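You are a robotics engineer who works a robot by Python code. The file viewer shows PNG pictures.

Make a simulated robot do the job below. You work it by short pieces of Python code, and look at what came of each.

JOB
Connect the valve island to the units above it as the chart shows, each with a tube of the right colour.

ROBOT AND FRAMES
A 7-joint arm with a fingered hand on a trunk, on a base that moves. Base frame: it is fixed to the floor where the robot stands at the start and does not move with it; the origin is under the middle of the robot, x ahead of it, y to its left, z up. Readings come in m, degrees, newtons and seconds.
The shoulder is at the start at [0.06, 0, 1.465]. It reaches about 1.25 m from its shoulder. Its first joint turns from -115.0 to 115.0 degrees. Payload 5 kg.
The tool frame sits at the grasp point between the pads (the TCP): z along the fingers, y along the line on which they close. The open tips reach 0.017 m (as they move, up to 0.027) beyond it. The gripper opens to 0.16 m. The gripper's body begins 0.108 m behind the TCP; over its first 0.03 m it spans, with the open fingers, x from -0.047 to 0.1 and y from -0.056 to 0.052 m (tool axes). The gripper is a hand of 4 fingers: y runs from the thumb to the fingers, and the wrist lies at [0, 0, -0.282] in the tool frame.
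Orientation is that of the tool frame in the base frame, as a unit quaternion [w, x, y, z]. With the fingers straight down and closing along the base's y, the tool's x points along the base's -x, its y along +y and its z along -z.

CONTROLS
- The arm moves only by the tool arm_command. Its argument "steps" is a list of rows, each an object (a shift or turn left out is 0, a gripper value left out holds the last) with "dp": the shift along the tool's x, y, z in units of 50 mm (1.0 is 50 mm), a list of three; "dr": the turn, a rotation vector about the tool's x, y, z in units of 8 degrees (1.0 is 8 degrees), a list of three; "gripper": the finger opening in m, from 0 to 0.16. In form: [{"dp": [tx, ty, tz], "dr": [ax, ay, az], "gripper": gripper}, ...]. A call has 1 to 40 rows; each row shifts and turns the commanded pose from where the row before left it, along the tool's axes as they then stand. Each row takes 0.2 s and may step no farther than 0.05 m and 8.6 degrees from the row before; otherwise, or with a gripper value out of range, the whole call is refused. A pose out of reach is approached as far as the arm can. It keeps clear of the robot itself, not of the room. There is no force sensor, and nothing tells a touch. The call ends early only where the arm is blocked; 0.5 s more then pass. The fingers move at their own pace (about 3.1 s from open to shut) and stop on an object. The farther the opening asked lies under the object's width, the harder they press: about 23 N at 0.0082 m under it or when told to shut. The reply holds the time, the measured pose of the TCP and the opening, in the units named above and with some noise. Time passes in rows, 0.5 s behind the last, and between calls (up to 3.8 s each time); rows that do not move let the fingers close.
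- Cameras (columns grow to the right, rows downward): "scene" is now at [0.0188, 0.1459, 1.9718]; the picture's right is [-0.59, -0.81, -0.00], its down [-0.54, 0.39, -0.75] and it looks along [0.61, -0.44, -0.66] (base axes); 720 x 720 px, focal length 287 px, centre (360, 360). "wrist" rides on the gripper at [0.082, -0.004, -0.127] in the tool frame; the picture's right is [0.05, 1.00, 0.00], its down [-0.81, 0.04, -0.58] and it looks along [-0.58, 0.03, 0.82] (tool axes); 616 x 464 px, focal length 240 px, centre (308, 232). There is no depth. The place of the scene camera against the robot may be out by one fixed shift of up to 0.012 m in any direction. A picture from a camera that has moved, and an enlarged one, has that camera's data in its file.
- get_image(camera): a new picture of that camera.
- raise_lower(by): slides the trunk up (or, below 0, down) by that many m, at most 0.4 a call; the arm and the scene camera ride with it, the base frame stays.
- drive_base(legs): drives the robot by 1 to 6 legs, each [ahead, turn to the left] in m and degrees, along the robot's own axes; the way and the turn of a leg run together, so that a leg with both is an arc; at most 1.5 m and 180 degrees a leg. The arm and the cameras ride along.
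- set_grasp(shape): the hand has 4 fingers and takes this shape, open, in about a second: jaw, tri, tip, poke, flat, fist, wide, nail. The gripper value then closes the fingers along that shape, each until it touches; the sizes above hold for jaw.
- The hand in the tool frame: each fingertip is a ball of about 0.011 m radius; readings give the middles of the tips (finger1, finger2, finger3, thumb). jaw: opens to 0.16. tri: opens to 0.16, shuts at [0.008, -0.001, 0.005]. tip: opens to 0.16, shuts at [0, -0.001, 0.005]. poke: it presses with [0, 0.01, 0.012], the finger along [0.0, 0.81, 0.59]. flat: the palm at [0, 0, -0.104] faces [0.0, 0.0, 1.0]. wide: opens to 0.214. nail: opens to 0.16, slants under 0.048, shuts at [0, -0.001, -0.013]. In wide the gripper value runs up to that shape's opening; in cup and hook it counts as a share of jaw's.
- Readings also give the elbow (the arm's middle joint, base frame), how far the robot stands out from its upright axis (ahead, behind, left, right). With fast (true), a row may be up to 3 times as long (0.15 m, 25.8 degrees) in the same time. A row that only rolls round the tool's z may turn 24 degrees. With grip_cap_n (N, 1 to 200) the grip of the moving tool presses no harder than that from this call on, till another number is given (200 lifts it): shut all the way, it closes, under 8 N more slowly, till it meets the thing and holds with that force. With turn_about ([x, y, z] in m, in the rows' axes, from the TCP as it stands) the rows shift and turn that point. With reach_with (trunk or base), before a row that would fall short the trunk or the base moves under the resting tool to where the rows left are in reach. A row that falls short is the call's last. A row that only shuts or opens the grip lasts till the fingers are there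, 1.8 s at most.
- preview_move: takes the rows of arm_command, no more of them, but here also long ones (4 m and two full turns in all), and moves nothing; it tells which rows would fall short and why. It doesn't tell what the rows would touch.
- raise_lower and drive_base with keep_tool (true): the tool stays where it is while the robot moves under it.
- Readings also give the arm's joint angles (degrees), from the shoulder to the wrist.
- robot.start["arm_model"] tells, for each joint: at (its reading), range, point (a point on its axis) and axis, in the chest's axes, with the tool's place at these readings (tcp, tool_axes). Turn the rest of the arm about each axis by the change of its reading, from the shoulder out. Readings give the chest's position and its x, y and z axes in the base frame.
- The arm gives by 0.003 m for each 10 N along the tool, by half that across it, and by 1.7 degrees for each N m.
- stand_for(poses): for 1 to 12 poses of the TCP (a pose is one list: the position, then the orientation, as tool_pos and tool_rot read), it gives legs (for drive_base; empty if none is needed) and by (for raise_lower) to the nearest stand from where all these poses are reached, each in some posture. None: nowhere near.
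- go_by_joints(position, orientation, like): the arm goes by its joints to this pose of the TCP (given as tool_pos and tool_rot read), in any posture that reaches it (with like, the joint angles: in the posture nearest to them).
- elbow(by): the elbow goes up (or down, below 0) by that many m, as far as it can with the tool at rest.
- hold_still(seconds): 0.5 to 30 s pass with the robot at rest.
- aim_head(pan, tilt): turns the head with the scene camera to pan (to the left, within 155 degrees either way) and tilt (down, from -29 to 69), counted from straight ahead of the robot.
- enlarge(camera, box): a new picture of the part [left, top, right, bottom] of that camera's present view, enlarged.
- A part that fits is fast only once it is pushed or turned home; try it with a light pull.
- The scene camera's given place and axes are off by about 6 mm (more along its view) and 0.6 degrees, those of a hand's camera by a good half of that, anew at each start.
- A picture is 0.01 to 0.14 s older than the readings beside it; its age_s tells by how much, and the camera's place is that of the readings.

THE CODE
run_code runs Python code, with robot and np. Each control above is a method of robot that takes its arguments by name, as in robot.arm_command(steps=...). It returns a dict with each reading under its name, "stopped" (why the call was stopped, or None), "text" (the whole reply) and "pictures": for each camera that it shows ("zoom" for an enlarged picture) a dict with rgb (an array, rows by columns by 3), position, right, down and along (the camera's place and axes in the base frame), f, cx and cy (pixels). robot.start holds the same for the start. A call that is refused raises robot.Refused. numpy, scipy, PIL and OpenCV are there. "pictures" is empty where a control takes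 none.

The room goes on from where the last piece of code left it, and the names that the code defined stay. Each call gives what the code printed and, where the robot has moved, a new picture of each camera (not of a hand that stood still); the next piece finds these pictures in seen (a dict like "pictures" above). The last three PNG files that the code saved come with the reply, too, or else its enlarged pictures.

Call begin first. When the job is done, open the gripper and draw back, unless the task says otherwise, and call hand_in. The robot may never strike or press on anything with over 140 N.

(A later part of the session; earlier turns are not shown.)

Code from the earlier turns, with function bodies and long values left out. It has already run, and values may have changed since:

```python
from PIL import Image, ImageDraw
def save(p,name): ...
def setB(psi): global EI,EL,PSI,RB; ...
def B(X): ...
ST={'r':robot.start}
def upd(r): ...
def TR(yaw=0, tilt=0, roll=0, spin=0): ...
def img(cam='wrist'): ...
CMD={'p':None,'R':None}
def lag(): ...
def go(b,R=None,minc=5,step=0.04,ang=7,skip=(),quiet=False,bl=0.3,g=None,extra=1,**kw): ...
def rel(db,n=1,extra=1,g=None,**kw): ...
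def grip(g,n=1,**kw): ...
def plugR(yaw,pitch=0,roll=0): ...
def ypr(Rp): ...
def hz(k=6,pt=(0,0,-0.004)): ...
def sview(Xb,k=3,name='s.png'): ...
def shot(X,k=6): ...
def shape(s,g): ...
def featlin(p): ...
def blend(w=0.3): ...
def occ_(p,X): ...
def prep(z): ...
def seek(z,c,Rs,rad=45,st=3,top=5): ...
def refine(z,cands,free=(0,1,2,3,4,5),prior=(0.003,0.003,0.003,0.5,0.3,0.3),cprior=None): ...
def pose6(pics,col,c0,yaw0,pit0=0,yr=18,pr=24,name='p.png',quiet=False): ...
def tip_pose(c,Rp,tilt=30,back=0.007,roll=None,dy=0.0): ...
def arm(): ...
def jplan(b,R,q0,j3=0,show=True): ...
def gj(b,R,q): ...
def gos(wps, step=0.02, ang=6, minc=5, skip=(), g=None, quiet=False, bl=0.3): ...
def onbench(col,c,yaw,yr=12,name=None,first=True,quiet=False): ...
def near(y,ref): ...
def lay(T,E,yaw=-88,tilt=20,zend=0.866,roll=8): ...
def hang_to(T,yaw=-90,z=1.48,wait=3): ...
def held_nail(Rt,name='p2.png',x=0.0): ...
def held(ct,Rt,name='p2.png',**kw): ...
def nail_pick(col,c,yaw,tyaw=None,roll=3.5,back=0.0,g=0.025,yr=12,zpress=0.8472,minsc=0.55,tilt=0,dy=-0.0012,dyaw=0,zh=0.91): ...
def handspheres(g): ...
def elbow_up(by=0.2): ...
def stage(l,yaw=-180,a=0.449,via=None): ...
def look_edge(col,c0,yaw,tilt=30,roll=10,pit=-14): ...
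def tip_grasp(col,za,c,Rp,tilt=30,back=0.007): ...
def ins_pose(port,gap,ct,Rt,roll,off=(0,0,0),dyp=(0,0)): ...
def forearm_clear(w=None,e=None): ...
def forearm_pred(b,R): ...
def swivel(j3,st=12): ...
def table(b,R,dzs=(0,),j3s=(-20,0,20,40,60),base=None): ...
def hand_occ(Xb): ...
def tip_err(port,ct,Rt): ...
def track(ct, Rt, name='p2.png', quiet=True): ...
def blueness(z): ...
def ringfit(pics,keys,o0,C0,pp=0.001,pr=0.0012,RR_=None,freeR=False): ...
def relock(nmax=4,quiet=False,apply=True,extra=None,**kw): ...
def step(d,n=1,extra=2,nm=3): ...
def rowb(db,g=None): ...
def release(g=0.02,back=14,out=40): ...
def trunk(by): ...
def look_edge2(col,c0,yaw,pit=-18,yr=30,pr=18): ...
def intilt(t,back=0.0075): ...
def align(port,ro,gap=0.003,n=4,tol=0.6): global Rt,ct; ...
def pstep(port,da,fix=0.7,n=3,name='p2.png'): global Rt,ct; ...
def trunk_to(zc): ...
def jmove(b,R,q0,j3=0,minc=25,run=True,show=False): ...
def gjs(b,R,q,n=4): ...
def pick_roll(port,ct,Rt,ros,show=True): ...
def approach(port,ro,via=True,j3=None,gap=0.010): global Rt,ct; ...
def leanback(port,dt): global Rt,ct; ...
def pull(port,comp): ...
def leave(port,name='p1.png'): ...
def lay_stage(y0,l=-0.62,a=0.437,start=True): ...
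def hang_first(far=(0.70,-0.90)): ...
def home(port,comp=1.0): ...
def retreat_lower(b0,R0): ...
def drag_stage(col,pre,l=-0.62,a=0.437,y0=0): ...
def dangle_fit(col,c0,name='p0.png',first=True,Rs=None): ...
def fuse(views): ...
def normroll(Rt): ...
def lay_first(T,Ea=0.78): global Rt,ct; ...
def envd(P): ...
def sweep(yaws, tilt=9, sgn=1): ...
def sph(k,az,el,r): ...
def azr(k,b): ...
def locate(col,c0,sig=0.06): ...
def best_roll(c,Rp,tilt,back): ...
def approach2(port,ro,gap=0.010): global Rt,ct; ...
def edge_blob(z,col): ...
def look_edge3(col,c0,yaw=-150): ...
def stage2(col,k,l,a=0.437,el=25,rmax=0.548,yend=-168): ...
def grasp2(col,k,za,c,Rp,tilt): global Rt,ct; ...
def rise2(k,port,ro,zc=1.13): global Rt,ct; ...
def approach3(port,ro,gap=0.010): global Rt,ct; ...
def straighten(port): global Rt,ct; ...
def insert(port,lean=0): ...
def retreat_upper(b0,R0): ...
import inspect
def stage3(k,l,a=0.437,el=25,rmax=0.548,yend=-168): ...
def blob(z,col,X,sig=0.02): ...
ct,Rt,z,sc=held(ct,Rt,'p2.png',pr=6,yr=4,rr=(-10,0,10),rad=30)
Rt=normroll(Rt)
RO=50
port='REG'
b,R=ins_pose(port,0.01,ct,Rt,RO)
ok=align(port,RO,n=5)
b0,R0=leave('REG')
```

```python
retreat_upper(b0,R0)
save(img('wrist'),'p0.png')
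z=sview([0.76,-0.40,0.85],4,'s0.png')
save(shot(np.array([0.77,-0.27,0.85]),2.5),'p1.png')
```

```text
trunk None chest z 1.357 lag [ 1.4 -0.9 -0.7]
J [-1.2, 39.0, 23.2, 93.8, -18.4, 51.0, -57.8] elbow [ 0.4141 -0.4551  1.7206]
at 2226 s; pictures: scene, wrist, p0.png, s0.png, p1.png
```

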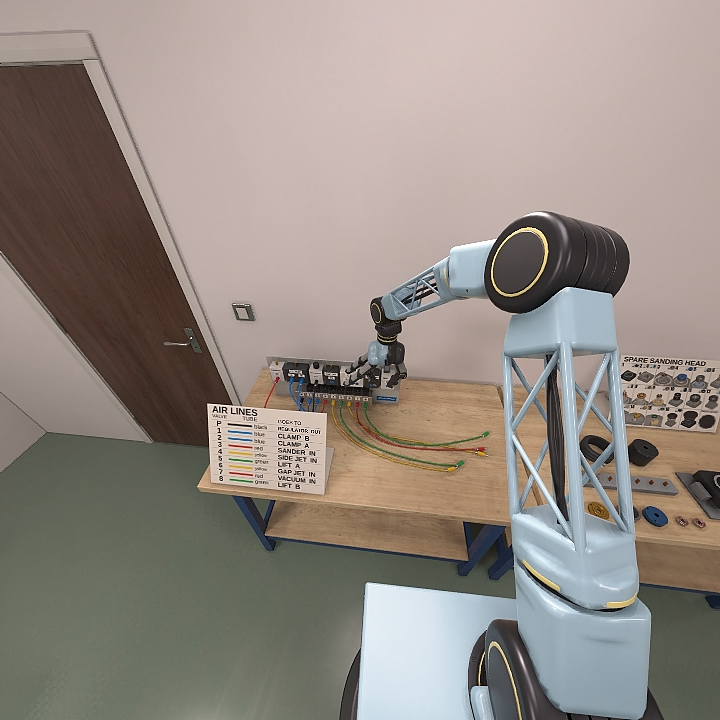

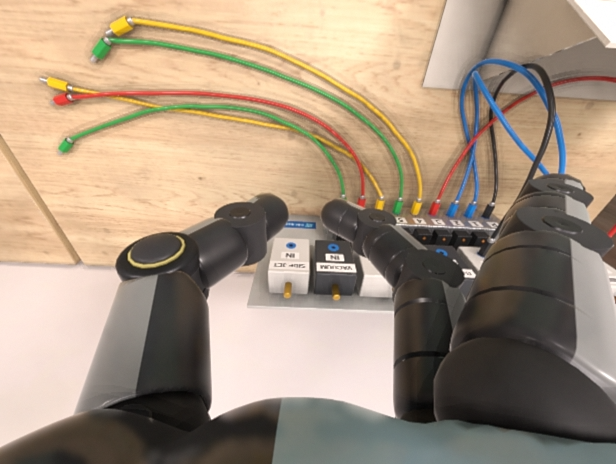

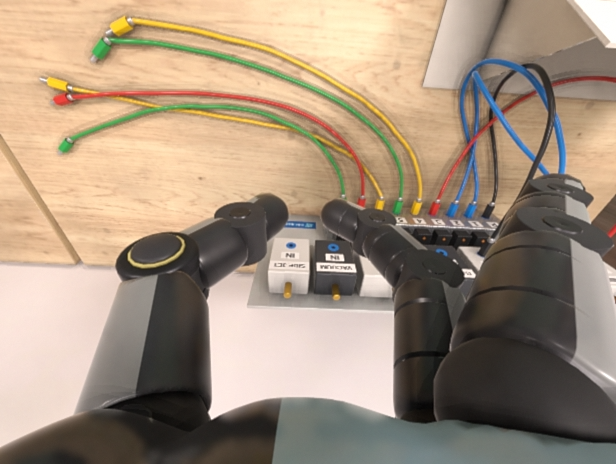

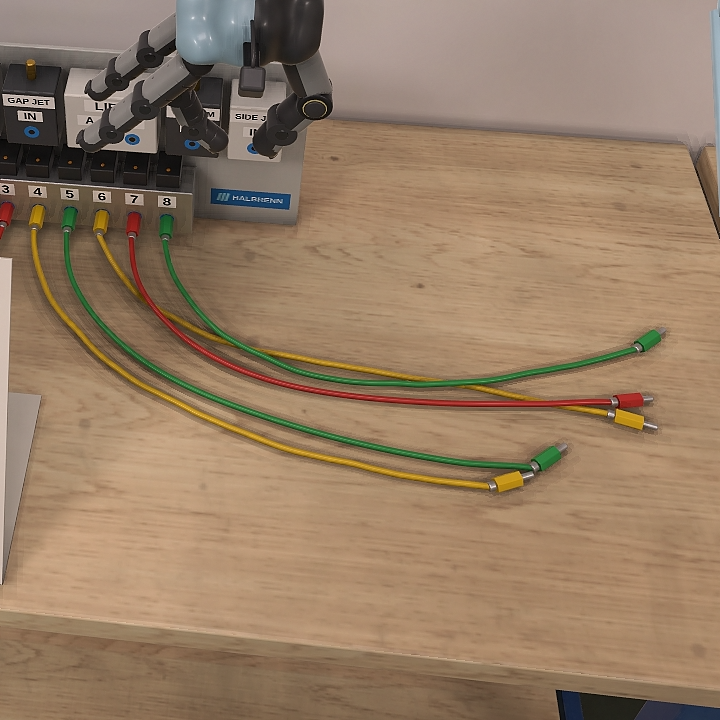

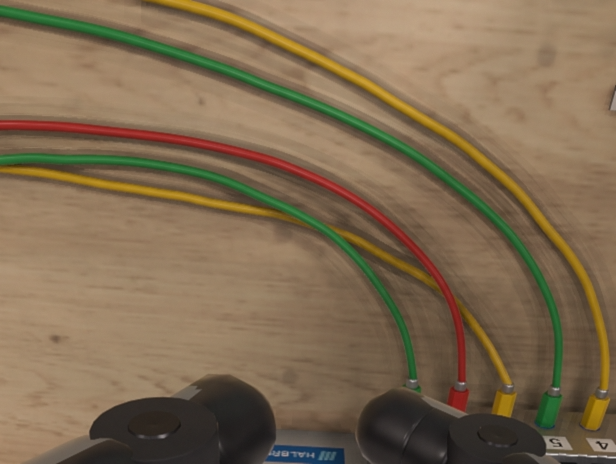

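```python
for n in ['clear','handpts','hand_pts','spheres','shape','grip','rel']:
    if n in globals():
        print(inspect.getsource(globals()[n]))
gos([(np.array([0.72,-0.5,1.10]),TR(-45,0,3.5)),(np.array([0.72,-0.655,0.95]),TR(-92,0,3.5))])
upd(robot.hold_still(seconds=0.5))
save(shot(np.array([0.71,-0.63,0.855]),2.5),'p0.png')
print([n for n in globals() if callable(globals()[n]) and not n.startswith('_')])
```

```text
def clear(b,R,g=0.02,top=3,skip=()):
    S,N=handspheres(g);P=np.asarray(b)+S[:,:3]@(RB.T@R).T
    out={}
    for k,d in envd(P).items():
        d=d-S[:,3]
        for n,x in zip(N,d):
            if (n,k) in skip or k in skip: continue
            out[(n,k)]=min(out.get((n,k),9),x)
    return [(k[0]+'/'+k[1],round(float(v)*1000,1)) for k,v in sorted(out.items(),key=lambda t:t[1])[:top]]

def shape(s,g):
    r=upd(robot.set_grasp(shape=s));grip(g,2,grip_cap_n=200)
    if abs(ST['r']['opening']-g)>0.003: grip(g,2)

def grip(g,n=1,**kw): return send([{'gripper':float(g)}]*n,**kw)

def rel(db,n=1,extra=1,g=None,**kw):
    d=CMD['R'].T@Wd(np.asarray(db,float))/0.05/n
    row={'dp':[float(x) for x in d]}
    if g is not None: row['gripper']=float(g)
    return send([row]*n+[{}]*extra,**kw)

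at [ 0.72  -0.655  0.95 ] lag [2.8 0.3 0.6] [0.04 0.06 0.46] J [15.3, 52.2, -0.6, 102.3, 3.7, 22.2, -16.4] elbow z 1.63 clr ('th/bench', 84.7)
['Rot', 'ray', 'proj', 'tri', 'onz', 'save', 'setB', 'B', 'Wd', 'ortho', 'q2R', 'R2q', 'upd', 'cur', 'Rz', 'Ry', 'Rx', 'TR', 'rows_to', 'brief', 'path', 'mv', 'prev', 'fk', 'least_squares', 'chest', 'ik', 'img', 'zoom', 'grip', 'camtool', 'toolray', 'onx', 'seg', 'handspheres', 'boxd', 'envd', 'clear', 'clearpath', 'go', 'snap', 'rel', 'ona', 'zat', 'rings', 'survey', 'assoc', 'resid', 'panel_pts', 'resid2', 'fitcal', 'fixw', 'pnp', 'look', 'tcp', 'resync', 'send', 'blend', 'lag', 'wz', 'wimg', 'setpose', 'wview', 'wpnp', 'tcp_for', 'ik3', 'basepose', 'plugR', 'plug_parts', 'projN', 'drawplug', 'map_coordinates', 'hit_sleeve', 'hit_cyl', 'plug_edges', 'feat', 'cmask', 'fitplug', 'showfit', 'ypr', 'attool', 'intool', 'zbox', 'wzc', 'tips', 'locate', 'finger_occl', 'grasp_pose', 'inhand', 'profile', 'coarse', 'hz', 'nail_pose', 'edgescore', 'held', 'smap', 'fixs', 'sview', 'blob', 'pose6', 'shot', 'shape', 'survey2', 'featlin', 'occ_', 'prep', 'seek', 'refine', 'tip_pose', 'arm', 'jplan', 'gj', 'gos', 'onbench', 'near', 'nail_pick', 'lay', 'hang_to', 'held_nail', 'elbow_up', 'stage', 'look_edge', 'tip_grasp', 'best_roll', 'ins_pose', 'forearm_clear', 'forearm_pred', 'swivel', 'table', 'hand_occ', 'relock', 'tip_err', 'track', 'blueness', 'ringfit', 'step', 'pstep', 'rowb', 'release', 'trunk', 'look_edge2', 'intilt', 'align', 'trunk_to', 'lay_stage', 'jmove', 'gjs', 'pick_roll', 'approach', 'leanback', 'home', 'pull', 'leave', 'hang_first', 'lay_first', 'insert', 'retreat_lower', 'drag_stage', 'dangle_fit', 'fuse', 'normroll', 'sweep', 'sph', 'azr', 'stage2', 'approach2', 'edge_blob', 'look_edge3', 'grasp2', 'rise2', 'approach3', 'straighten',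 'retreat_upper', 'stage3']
at 2232 s; pictures: scene, wrist, p0.png
```

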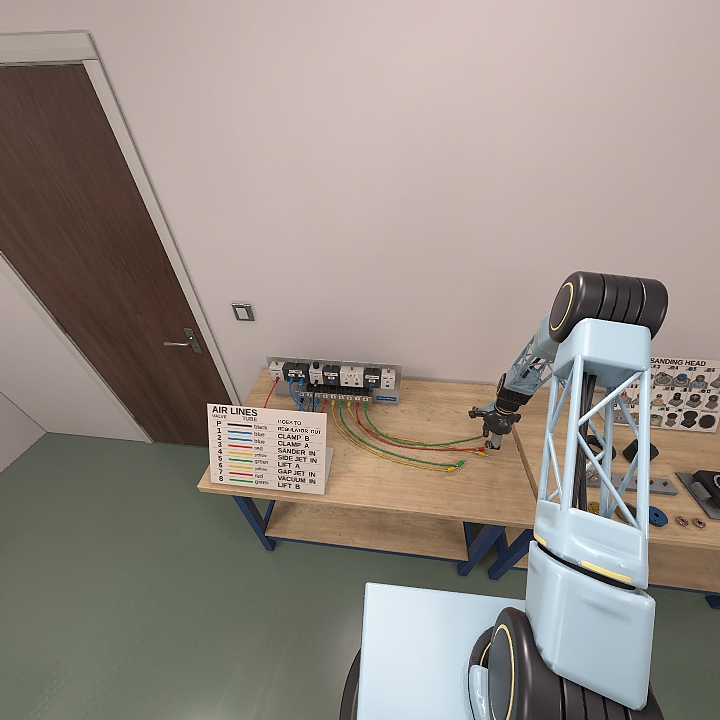

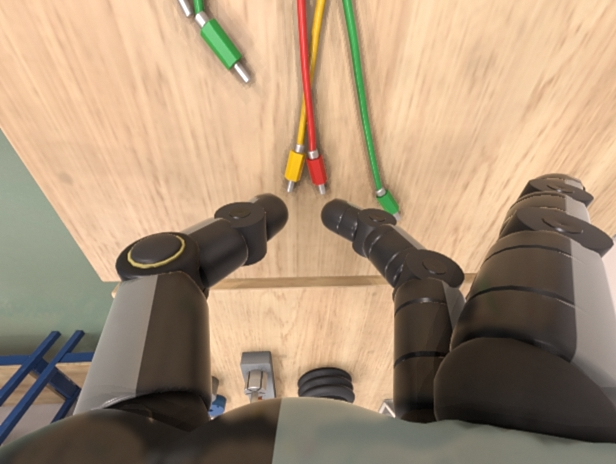

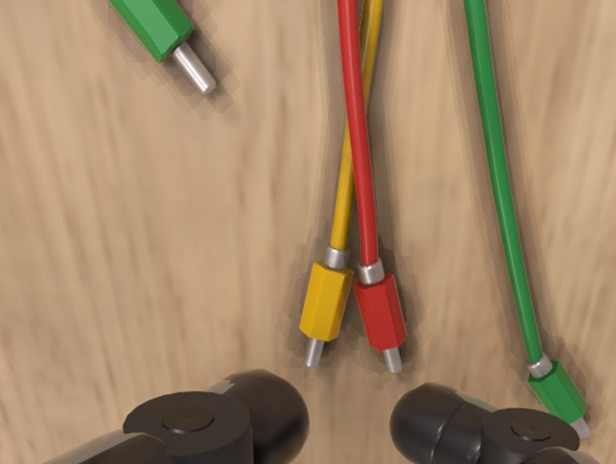

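```python
cy,Ry_,s=onbench('yellow',[0.715,-0.66],-100,12)
cr,Rr_,s=onbench('red',[0.738,-0.668],-78,12)
cg,Rg_,s=onbench('green',[0.675,-0.585],-52,15)
r=grip(0.14,2,grip_cap_n=200);print(r['fingertips'],r['opening'])
z=sview([0.72,-0.655,1.0],6,'s0.png')
```

```text
plug [ 0.716  -0.6545  0.855 ] -103.8 score 0.85
plug [ 0.7366 -0.6586  0.855 ] -74.1 score 0.82
plug [ 0.665  -0.5676  0.855 ] -52.4 score 0.81
[[0.0293, 0.1221, -0.0128], [-0.0001, 0.0803, 0.0067], [-0.0305, 0.1246, -0.0154], [-0.0004, -0.0823, 0.0036]] 0.1385
at 2235 s; pictures: scene, wrist, s0.png
```

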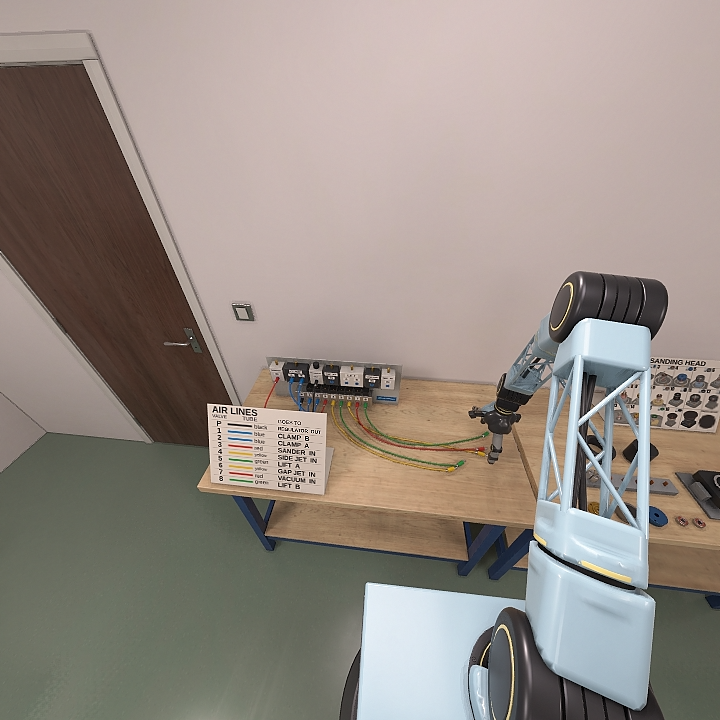

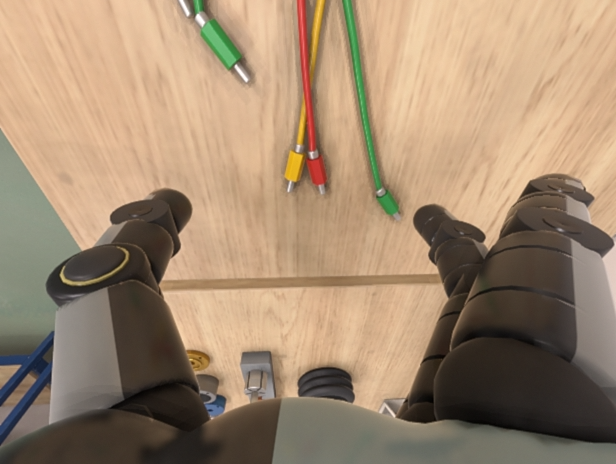

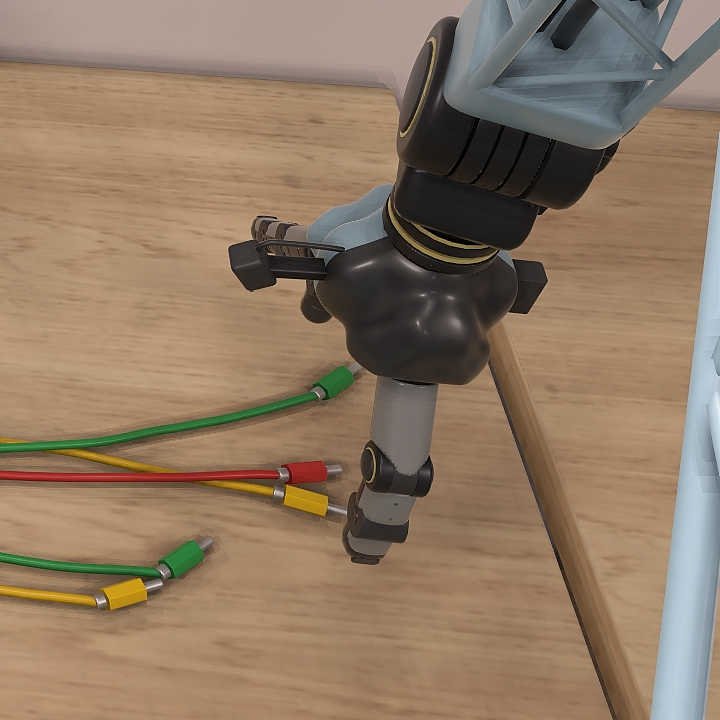

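```python
TH=np.array([-0.0004,-0.0823,0.0036])
R=TR(-90,0,5)
def tpos(x): return np.asarray(x,float)-RB.T@R@TH
print([ (n,np.round(tpos([0.7275,-0.71,0.8605])+RB.T@R@np.array(f),3)) for n,f in zip('f1 f2 f3 th'.split(),ST['r']['fingertips'])])
go(tpos([0.7275,-0.712,0.90]),R,g=None,skip=('bench',),quiet=True)
go(tpos([0.7275,-0.712,0.8605]),R,skip=('bench',),step=0.01,bl=0)
save(shot(np.array([0.727,-0.675,0.855]),3),'p0.png')
```

```text
[('f1', array([ 0.93 , -0.68 ,  0.895])), ('f2', array([ 0.89 , -0.71 ,  0.872])), ('f3', array([ 0.932, -0.74 ,  0.897])), ('th', array([ 0.728, -0.71 ,  0.86 ]))]
at [ 0.8092 -0.7116  0.8713] lag [ 2.3 -1.6  2.7] [-0.09  0.48 -0.24] J [18.4, 65.9, 0.2, 82.0, 2.5, 27.7, -19.3] clr ('f1/wall', 170.1)
at 2238 s; pictures: scene, wrist, p0.png
```

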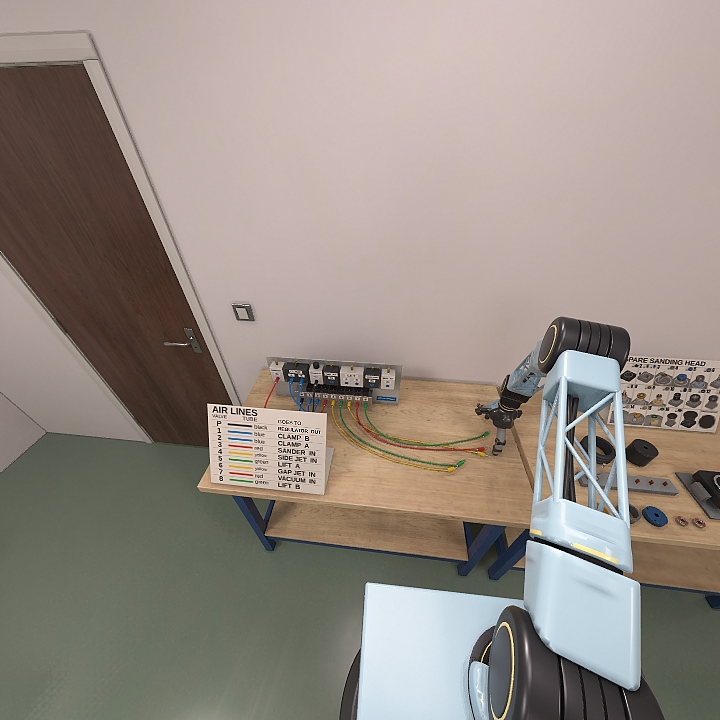

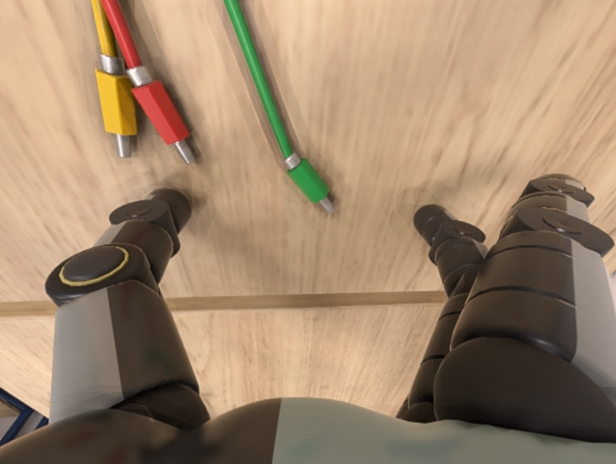

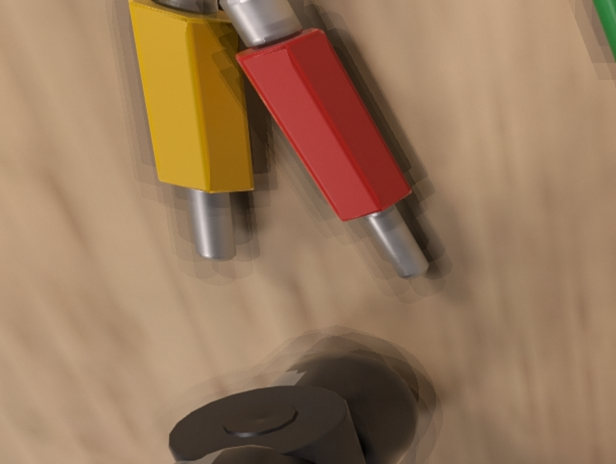

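```python
upd(robot.hold_still(seconds=0.5));print(lag())
ims=[]
for x in ([0.7255,-0.678],[0.733,-0.667],[0.742,-0.654],[0.757,-0.648]):
    go(tpos([x[0]-0.001,x[1],0.8595]),R,skip=('bench',),step=0.006,bl=0,quiet=True);print(lag()[0])
    ims.append(np.asarray(Image.fromarray(shot(np.array([0.735,-0.66,0.855]),2)['rgb']).resize((410,309))))
Image.fromarray(np.vstack([np.hstack(ims[:2]),np.hstack(ims[2:])])).save('p0.png')
```

```text
(array([ 2.4, -1.6,  2.3]), array([-0.13,  0.65,  0.01]))
[ 0.5 -0.7  0.7]
[ 0.2 -1.4  3.2]
[ 0.7 -1.4  2.5]
[ 0.8 -1.   2.3]
at 2243 s; pictures: scene, wrist, p0.png
```

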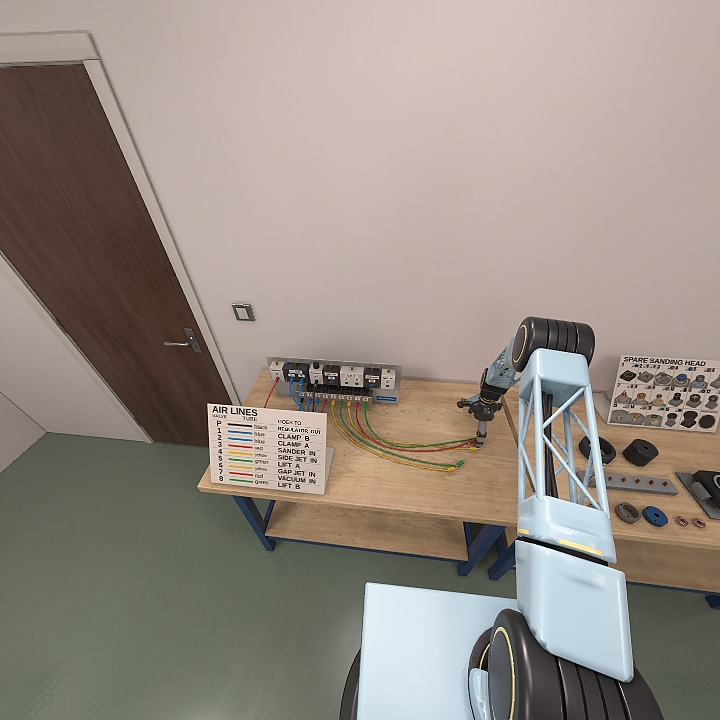

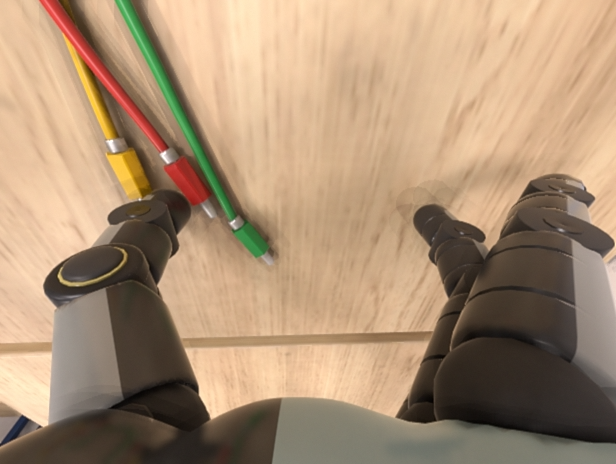

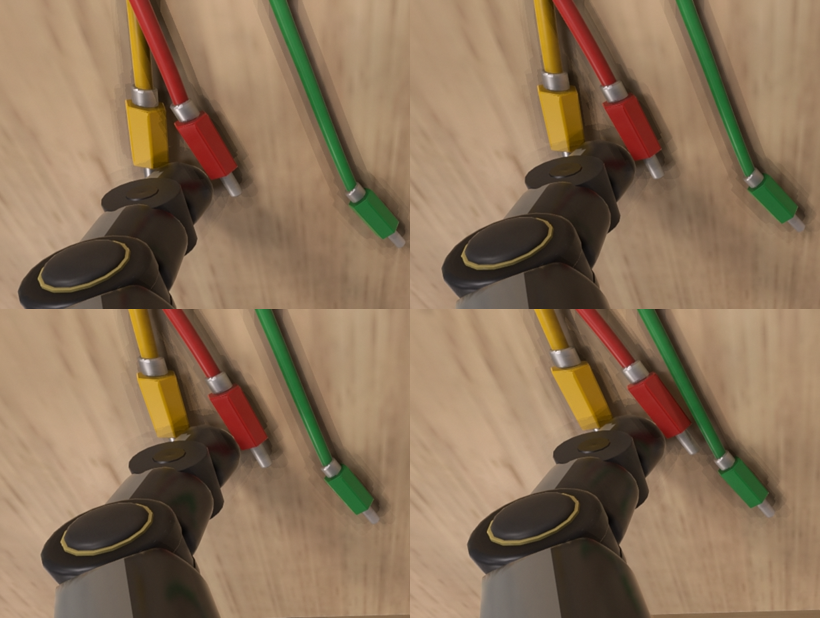

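```python
rel([-0.002,-0.003,0.04],n=3)
go([0.74,-0.65,0.95],TR(-92,0,3.5),quiet=True)
upd(robot.hold_still(seconds=0.5))
save(shot(np.array([0.75,-0.63,0.855]),2.5),'p0.png')
cy,Ry_,s=onbench('yellow',[0.73,-0.645],-92,21)
cr,Rr_,s=onbench('red',[0.775,-0.655],-66,21)
```

```text
plug [ 0.7378 -0.6287  0.855 ] -86.1 score 0.81
plug [ 0.7657 -0.6337  0.855 ] -69.0 score 0.84
at 2246 s; pictures: scene, wrist, p0.png
```

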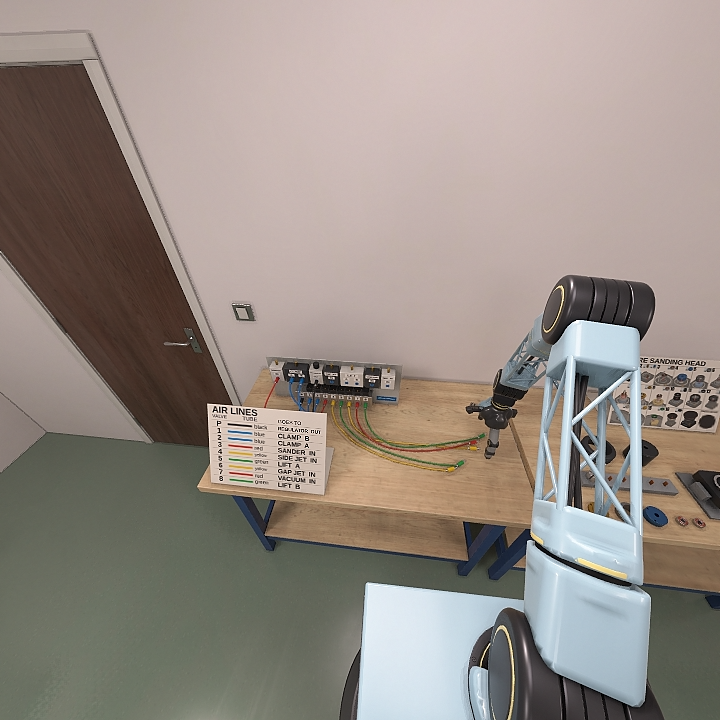

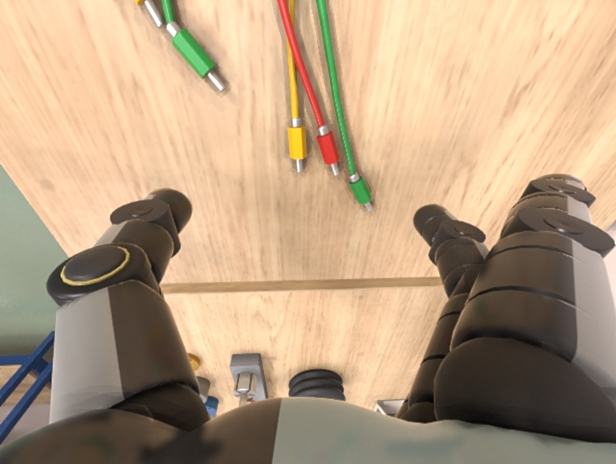

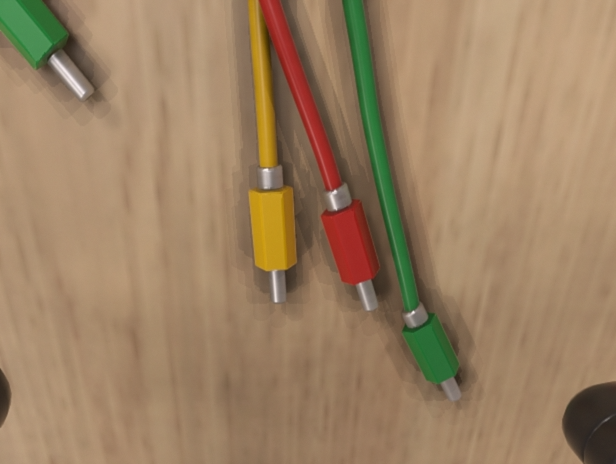

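```python
R=TR(-90,0,2)
go(tpos([0.7525,-0.6525,0.882]),R,skip=('bench',),quiet=True,step=0.02);upd(robot.hold_still(seconds=0.5));print(lag()[0])
cy,Ry_,s=onbench('yellow',cy,-86,3,first=False)
cr,Rr_,s=onbench('red',cr,-69,3,first=False)
x0=cy+np.array([0.0147,-0.0238,0]);print(x0)
ims=[]
for x in ([x0[0],x0[1]],[x0[0]-0.015,x0[1]+0.005],[x0[0]-0.03,x0[1]+0.010],[x0[0]-0.045,x0[1]+0.013]):
    go(tpos([x[0],x[1],0.8595]),R,skip=('bench',),step=0.006,bl=0,quiet=True);print(lag()[0])
    ims.append(np.asarray(Image.fromarray(shot(np.array([0.735,-0.635,0.855]),2)['rgb']).resize((410,309))))
Image.fromarray(np.vstack([np.hstack(ims[:2]),np.hstack(ims[2:])])).save('p0.png')
```

```text
[2.6 0.3 0.5]
plug [ 0.7371 -0.6283  0.855 ] -85.9 score 0.76
plug [ 0.7648 -0.6334  0.855 ] -67.8 score 0.79
[ 0.7518 -0.6521  0.855 ]
[ 2.2 -0.9  2.6]
[ 1.3 -1.7  2.8]
[ 0.4 -0.9  1.5]
[0.1 0.1 2.2]
at 2253 s; pictures: scene, wrist, p0.png
```

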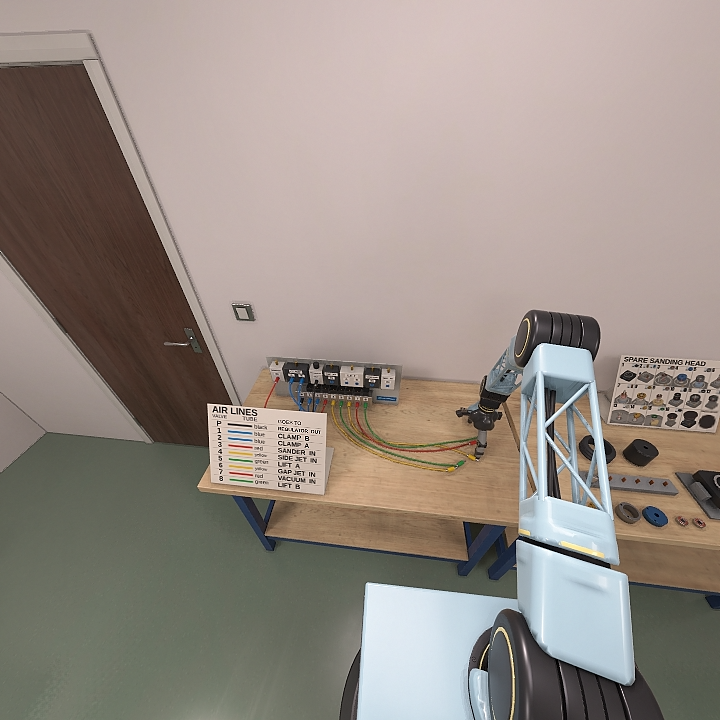

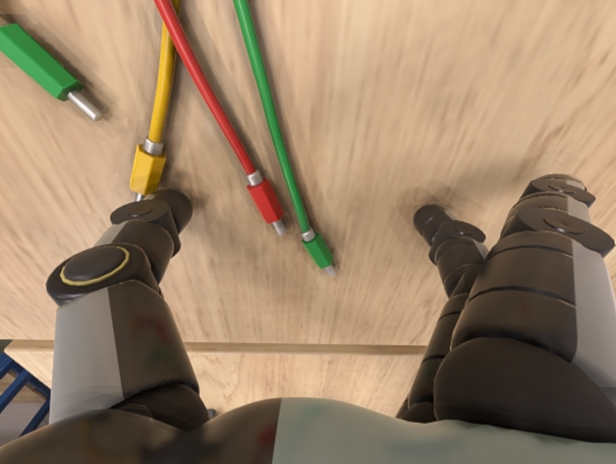

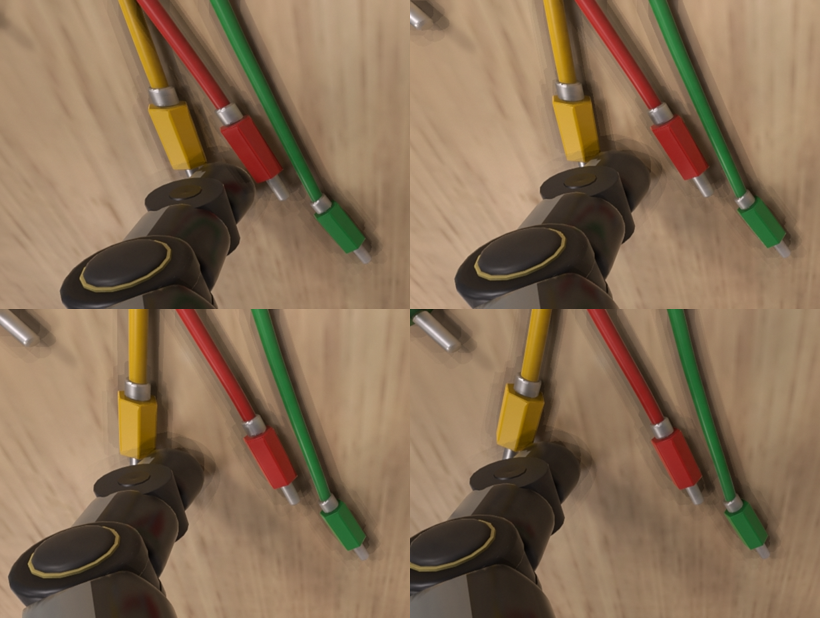

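```python
rel([0.004,-0.002,0.002],n=1,extra=0);rel([0,0,0.05],n=3)
go([0.705,-0.62,0.93],TR(-110,0,3.5),quiet=True)
shape('nail',0.022)
save(shot(np.array([0.70,-0.60,0.855]),2.5),'p0.png')
cy,Ry_,s=onbench('yellow',[0.705,-0.615],-118,21)
cg,Rg_,s=onbench('green',cg,-52,9,first=False)
print(ST['r']['fingertips'])
```

```text
plug [ 0.7102 -0.6223  0.855 ] -104.1 score 0.84
plug [ 0.6647 -0.569   0.855 ] -52.3 score 0.82
[[0.0304, 0.1242, -0.0151], [0.0005, 0.0198, -0.0123], [-0.0312, 0.1242, -0.0151], [-0.0002, -0.0245, -0.015]]
at 2260 s; pictures: scene, wrist, p0.png
```

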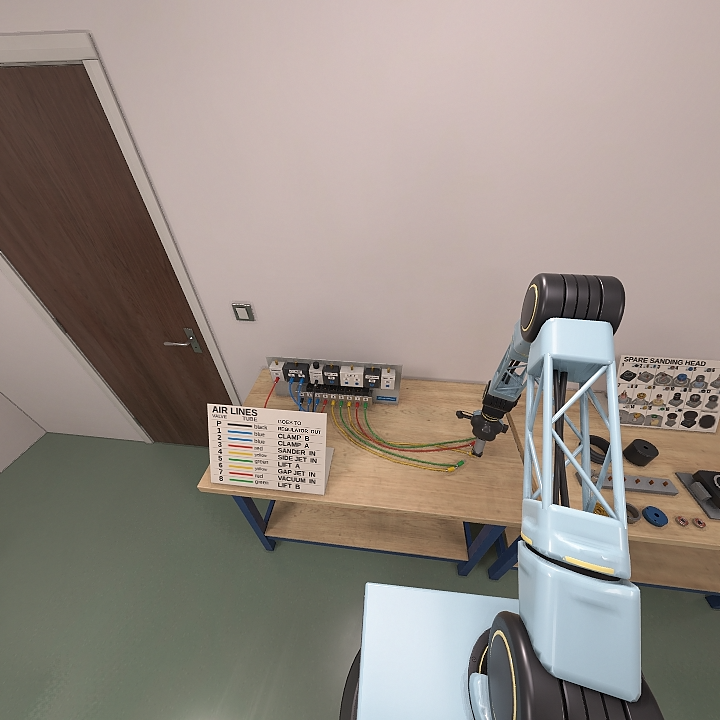

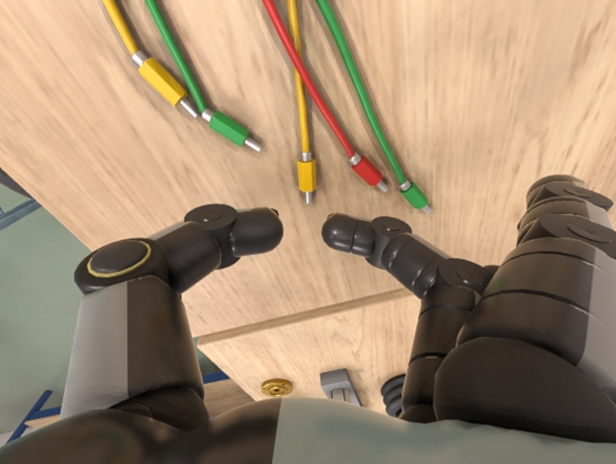

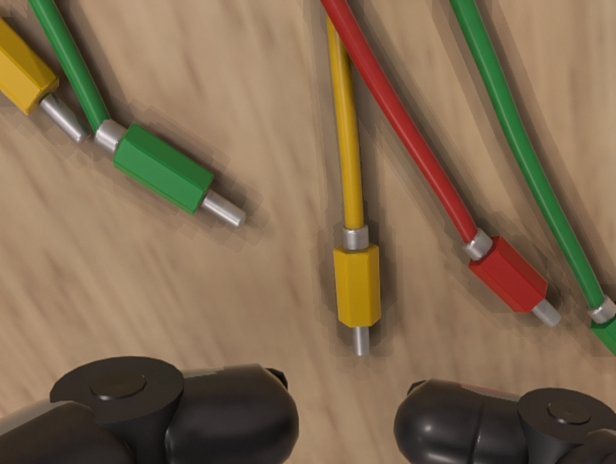

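```python
cr,Rr_,s=onbench('red',cr,-69,6,first=False)
c8,R8_,s=onbench('green',[0.805,-0.67],-62,15)
S,N=handspheres(0.022)
print([(n,np.round(s_,3).tolist()) for n,s_ in zip(N,S) if n in('th','f2')][:24])
def plug_sph(c,Rp):
    x=Rp[:,0];return np.array([[*(c+t*x),r] for t,r in [(-0.016,0.0047),(-0.009,0.0078),(-0.003,0.0078),(0.003,0.0078),(0.009,0.0078),(0.016,0.003),(0.021,0.003),(0.025,0.003)]])
def nail_clear(c,Rp,dyaw,others,back=0,roll=3.5,g=0.022,dy=-0.0012):
    y=ypr(Rp)[0];R=TR(y+dyaw,0,roll);b=c-back*plugR(y)[:,0]-RB.T@R@np.array([0.0005,dy,-0.005]);b[2]=0.8485
    S,N=handspheres(g);P=b+S[:,:3]@(RB.T@R).T;out=[]
    for co,Ro in others:
        Q=plug_sph(co,Ro);d=np.linalg.norm(P[:,None]-Q[None,:,:3],axis=2)-S[:,3:4]-Q[None,:,3];i=np.unravel_index(np.argmin(d),d.shape);out.append((N[i[0]],round(d.min()*1000,1)))
    return out
for dyw in (-25,-15,0,15,25): print(dyw,nail_clear(cy,Ry_,dyw,[(cr,Rr_),(cg,Rg_),(c8,R8_)]))
```

```text
plug [ 0.761  -0.6355  0.855 ] -58.8 score 0.86
plug [ 0.7998 -0.6734  0.855 ] -60.4 score 0.84
[('f2', [0.0, 0.022, -0.012, 0.011]), ('f2', [0.0, 0.034, -0.016, 0.011]), ('f2', [0.0, 0.047, -0.019, 0.011]), ('f2', [0.0, 0.047, -0.019, 0.013]), ('f2', [0.0, 0.052, -0.027, 0.013]), ('f2', [0.0, 0.057, -0.036, 0.013]), ('f2', [0.0, 0.062, -0.044, 0.013]), ('f2', [0.0, 0.067, -0.052, 0.013]), ('f2', [0.0, 0.067, -0.052, 0.014]), ('f2', [0.0, 0.06, -0.065, 0.014]), ('f2', [0.0, 0.054, -0.078, 0.014]), ('f2', [0.0, 0.047, -0.092, 0.014]), ('f2', [0.0, 0.04, -0.105, 0.014]), ('th', [0.0, -0.023, -0.014, 0.013]), ('th', [0.0, -0.036, -0.017, 0.013]), ('th', [0.0, -0.049, -0.021, 0.013]), ('th', [0.0, -0.049, -0.021, 0.015]), ('th', [0.0, -0.055, -0.028, 0.015]), ('th', [0.0, -0.061, -0.036, 0.015]), ('th', [0.0, -0.067, -0.043, 0.015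]), ('th', [0.0, -0.073, -0.05, 0.015]), ('th', [0.0, -0.073, -0.05, 0.017]), ('th', [0.0, -0.065, -0.064, 0.017]), ('th', [0.0, -0.057, -0.078, 0.017])]
-25 [('f2', np.float64(5.4)), ('th', np.float64(-3.8)), ('f1', np.float64(8.2))]
-15 [('f2', np.float64(-0.3)), ('th', np.float64(1.9)), ('f3', np.float64(8.9))]
0 [('f2', np.float64(-5.0)), ('th', np.float64(11.1)), ('f3', np.float64(6.6))]
15 [('f2', np.float64(-4.4)), ('th', np.float64(19.8)), ('f3', np.float64(25.9))]
25 [('f2', np.float64(-0.9)), ('th', np.float64(23.6)), ('f3', np.float64(38.3))]
at 2260 s; pictures: 2683_zoom.png, 2684_zoom.png, 2685_zoom.png
```

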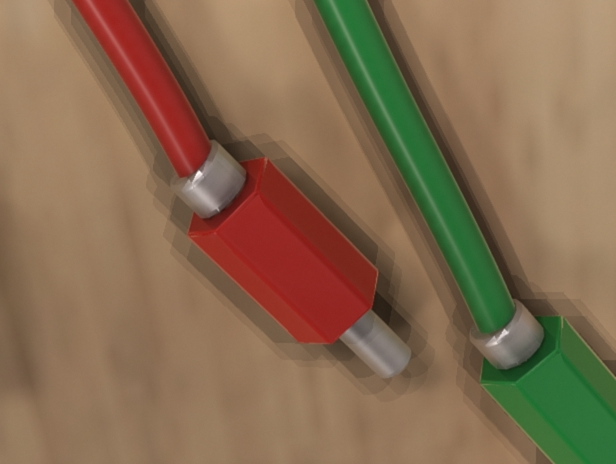

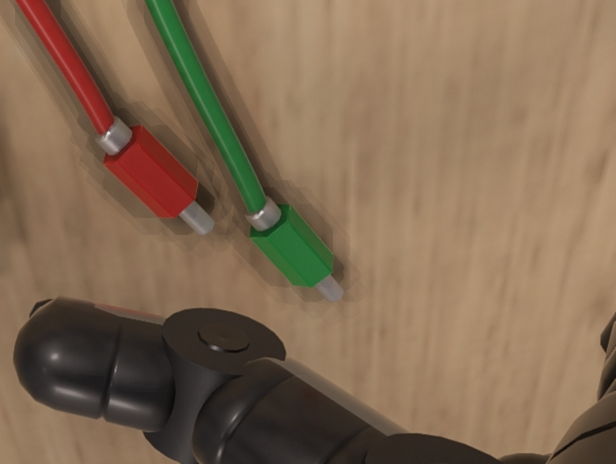

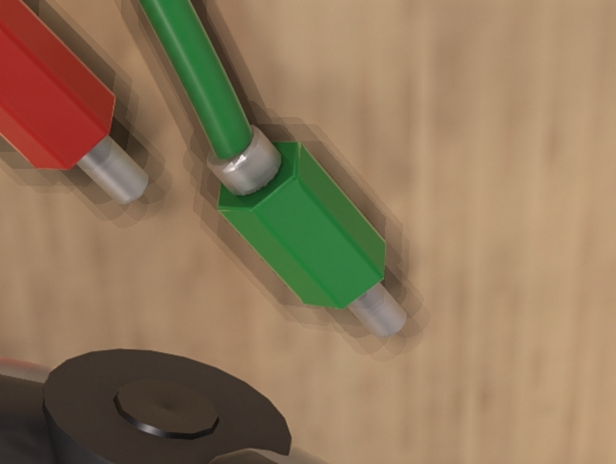

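```python
print(nail_clear(cy,Ry_,-14,[(cr,Rr_),(cg,Rg_),(c8,R8_)],back=-0.003))
ct,Rt,z,sc=nail_pick('yellow',cy[:2],-104,yr=6,g=0.022,dyaw=-14,back=-0.003)
```

```text
[('f2', np.float64(0.8)), ('th', np.float64(4.7)), ('f3', np.float64(9.5))]
plug [ 0.7123 -0.6216  0.855 ] -103.8 score 0.83
plug [ 0.7112 -0.6213  0.855 ] -103.9 score 0.83
down lag [-1.4 -0.9  2.5] opening 0.0093 0.0037
held rel [ 0.9  5.2 -4.7] pinch in plug [ 1.7  1.7 -7.4] world [ 0.7109 -0.6217  0.8811] [-117.4    5.2   -1.2] score 0.57
at 2268 s; pictures: scene, wrist, p0.png, p1.png, p2.png
```

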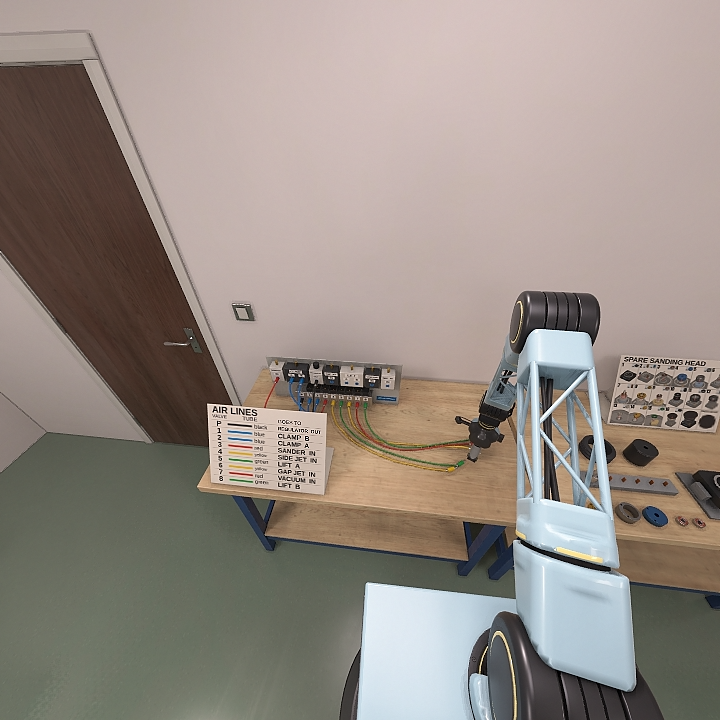

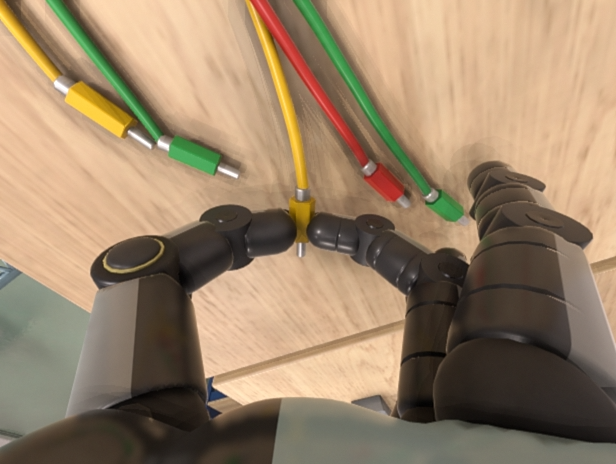

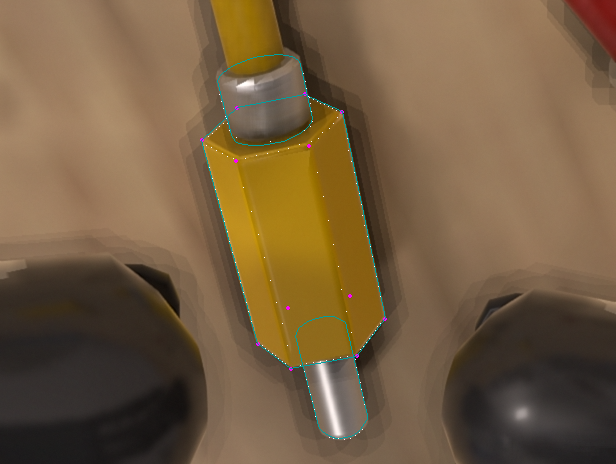

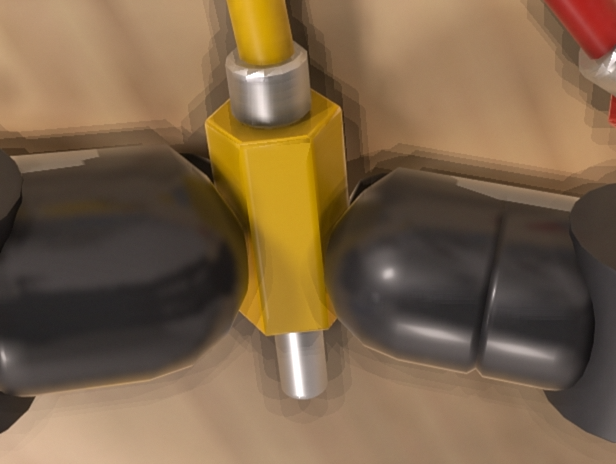

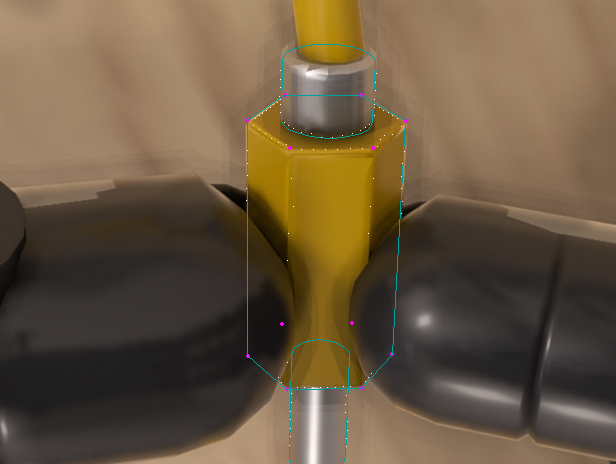

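```python
print(azr('6',B(CMD['p'])))
gos([(sph('6',72,1.0,0.548),TR(-112,6,5)),(sph('6',66,2.0,0.553),TR(-116,6,5)),(sph('6',58,2.5,0.555),TR(-124,6,5))],step=0.012,ang=4,minc=5)
save(hz(1.5),'p1.png')
z=sview([0.72,-0.42,0.86],4,'s0.png')
```

```text
(np.float64(73.69146834313553), np.float64(0.5342535232651192))
at [ 0.5677 -0.583   0.9176] lag [-0.  -1.6 -0.3] [-0.11  0.34  0.3 ] J [-3.2, 50.2, -12.2, 124.3, 17.2, 5.3, 13.3] elbow z 1.64 clr ('f1/bench', 27.7)
at 2272 s; pictures: scene, wrist, p1.png, s0.png
```

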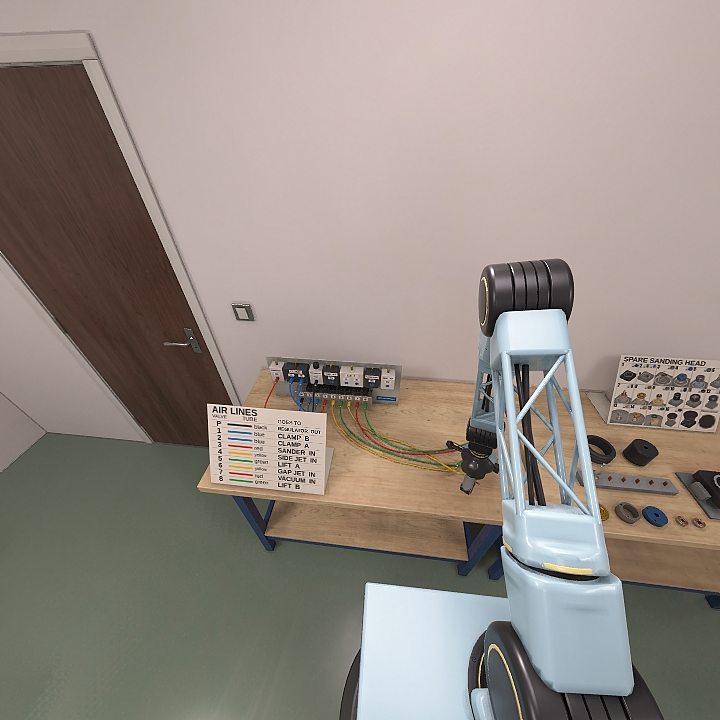

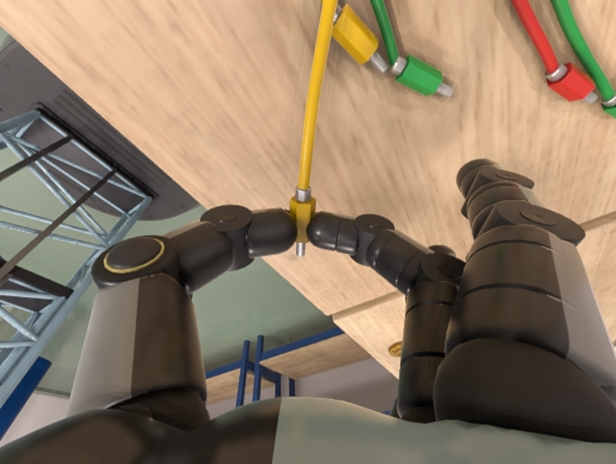

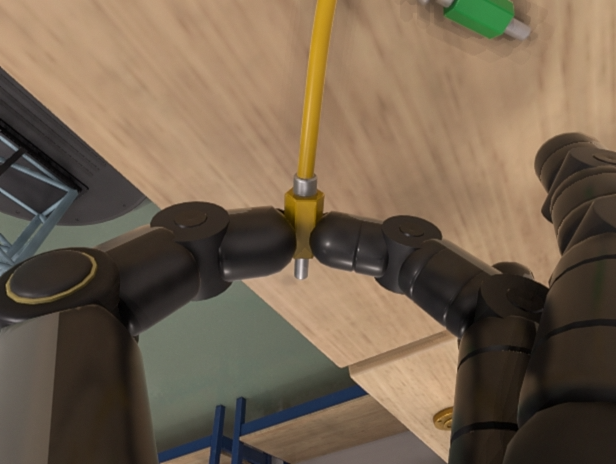

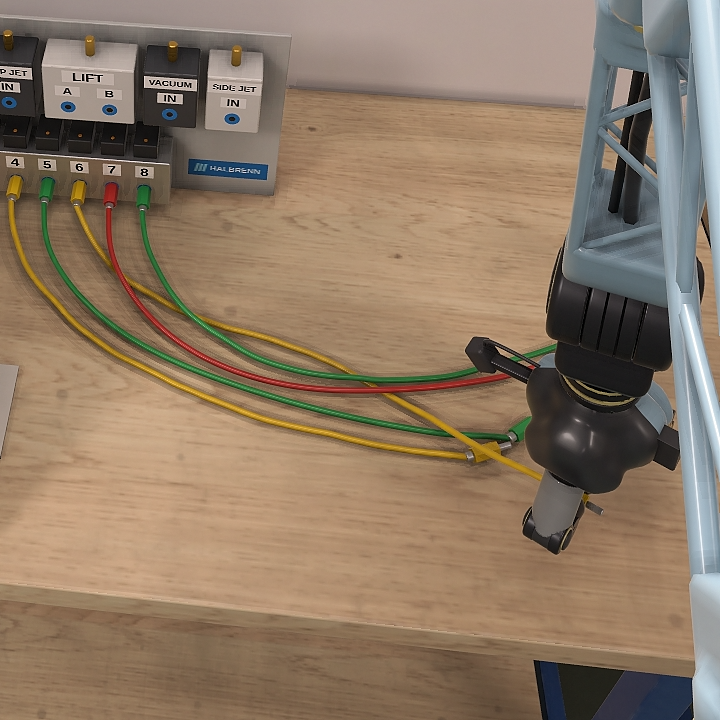

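```python
gos([(sph('6',50,2.5,0.558),TR(-132,6,5)),(sph('6',42,2.5,0.560),TR(-140,6,5)),(sph('6',34,2.5,0.560),TR(-148,6,5))],step=0.012,ang=4,minc=5)
save(hz(1.5),'p1.png')
z=sview([0.70,-0.38,0.86],4,'s0.png')
```

```text
at [ 0.3977 -0.4256  0.9178] lag [-0.7  0.3  0.3] [-0.11  0.13  0.23] J [-15.9, 48.6, -0.9, 142.7, 40.1, -9.0, 34.7] elbow z 1.66 clr ('f1/bench', 59.4)
at 2276 s; pictures: scene, wrist, p1.png, s0.png
```

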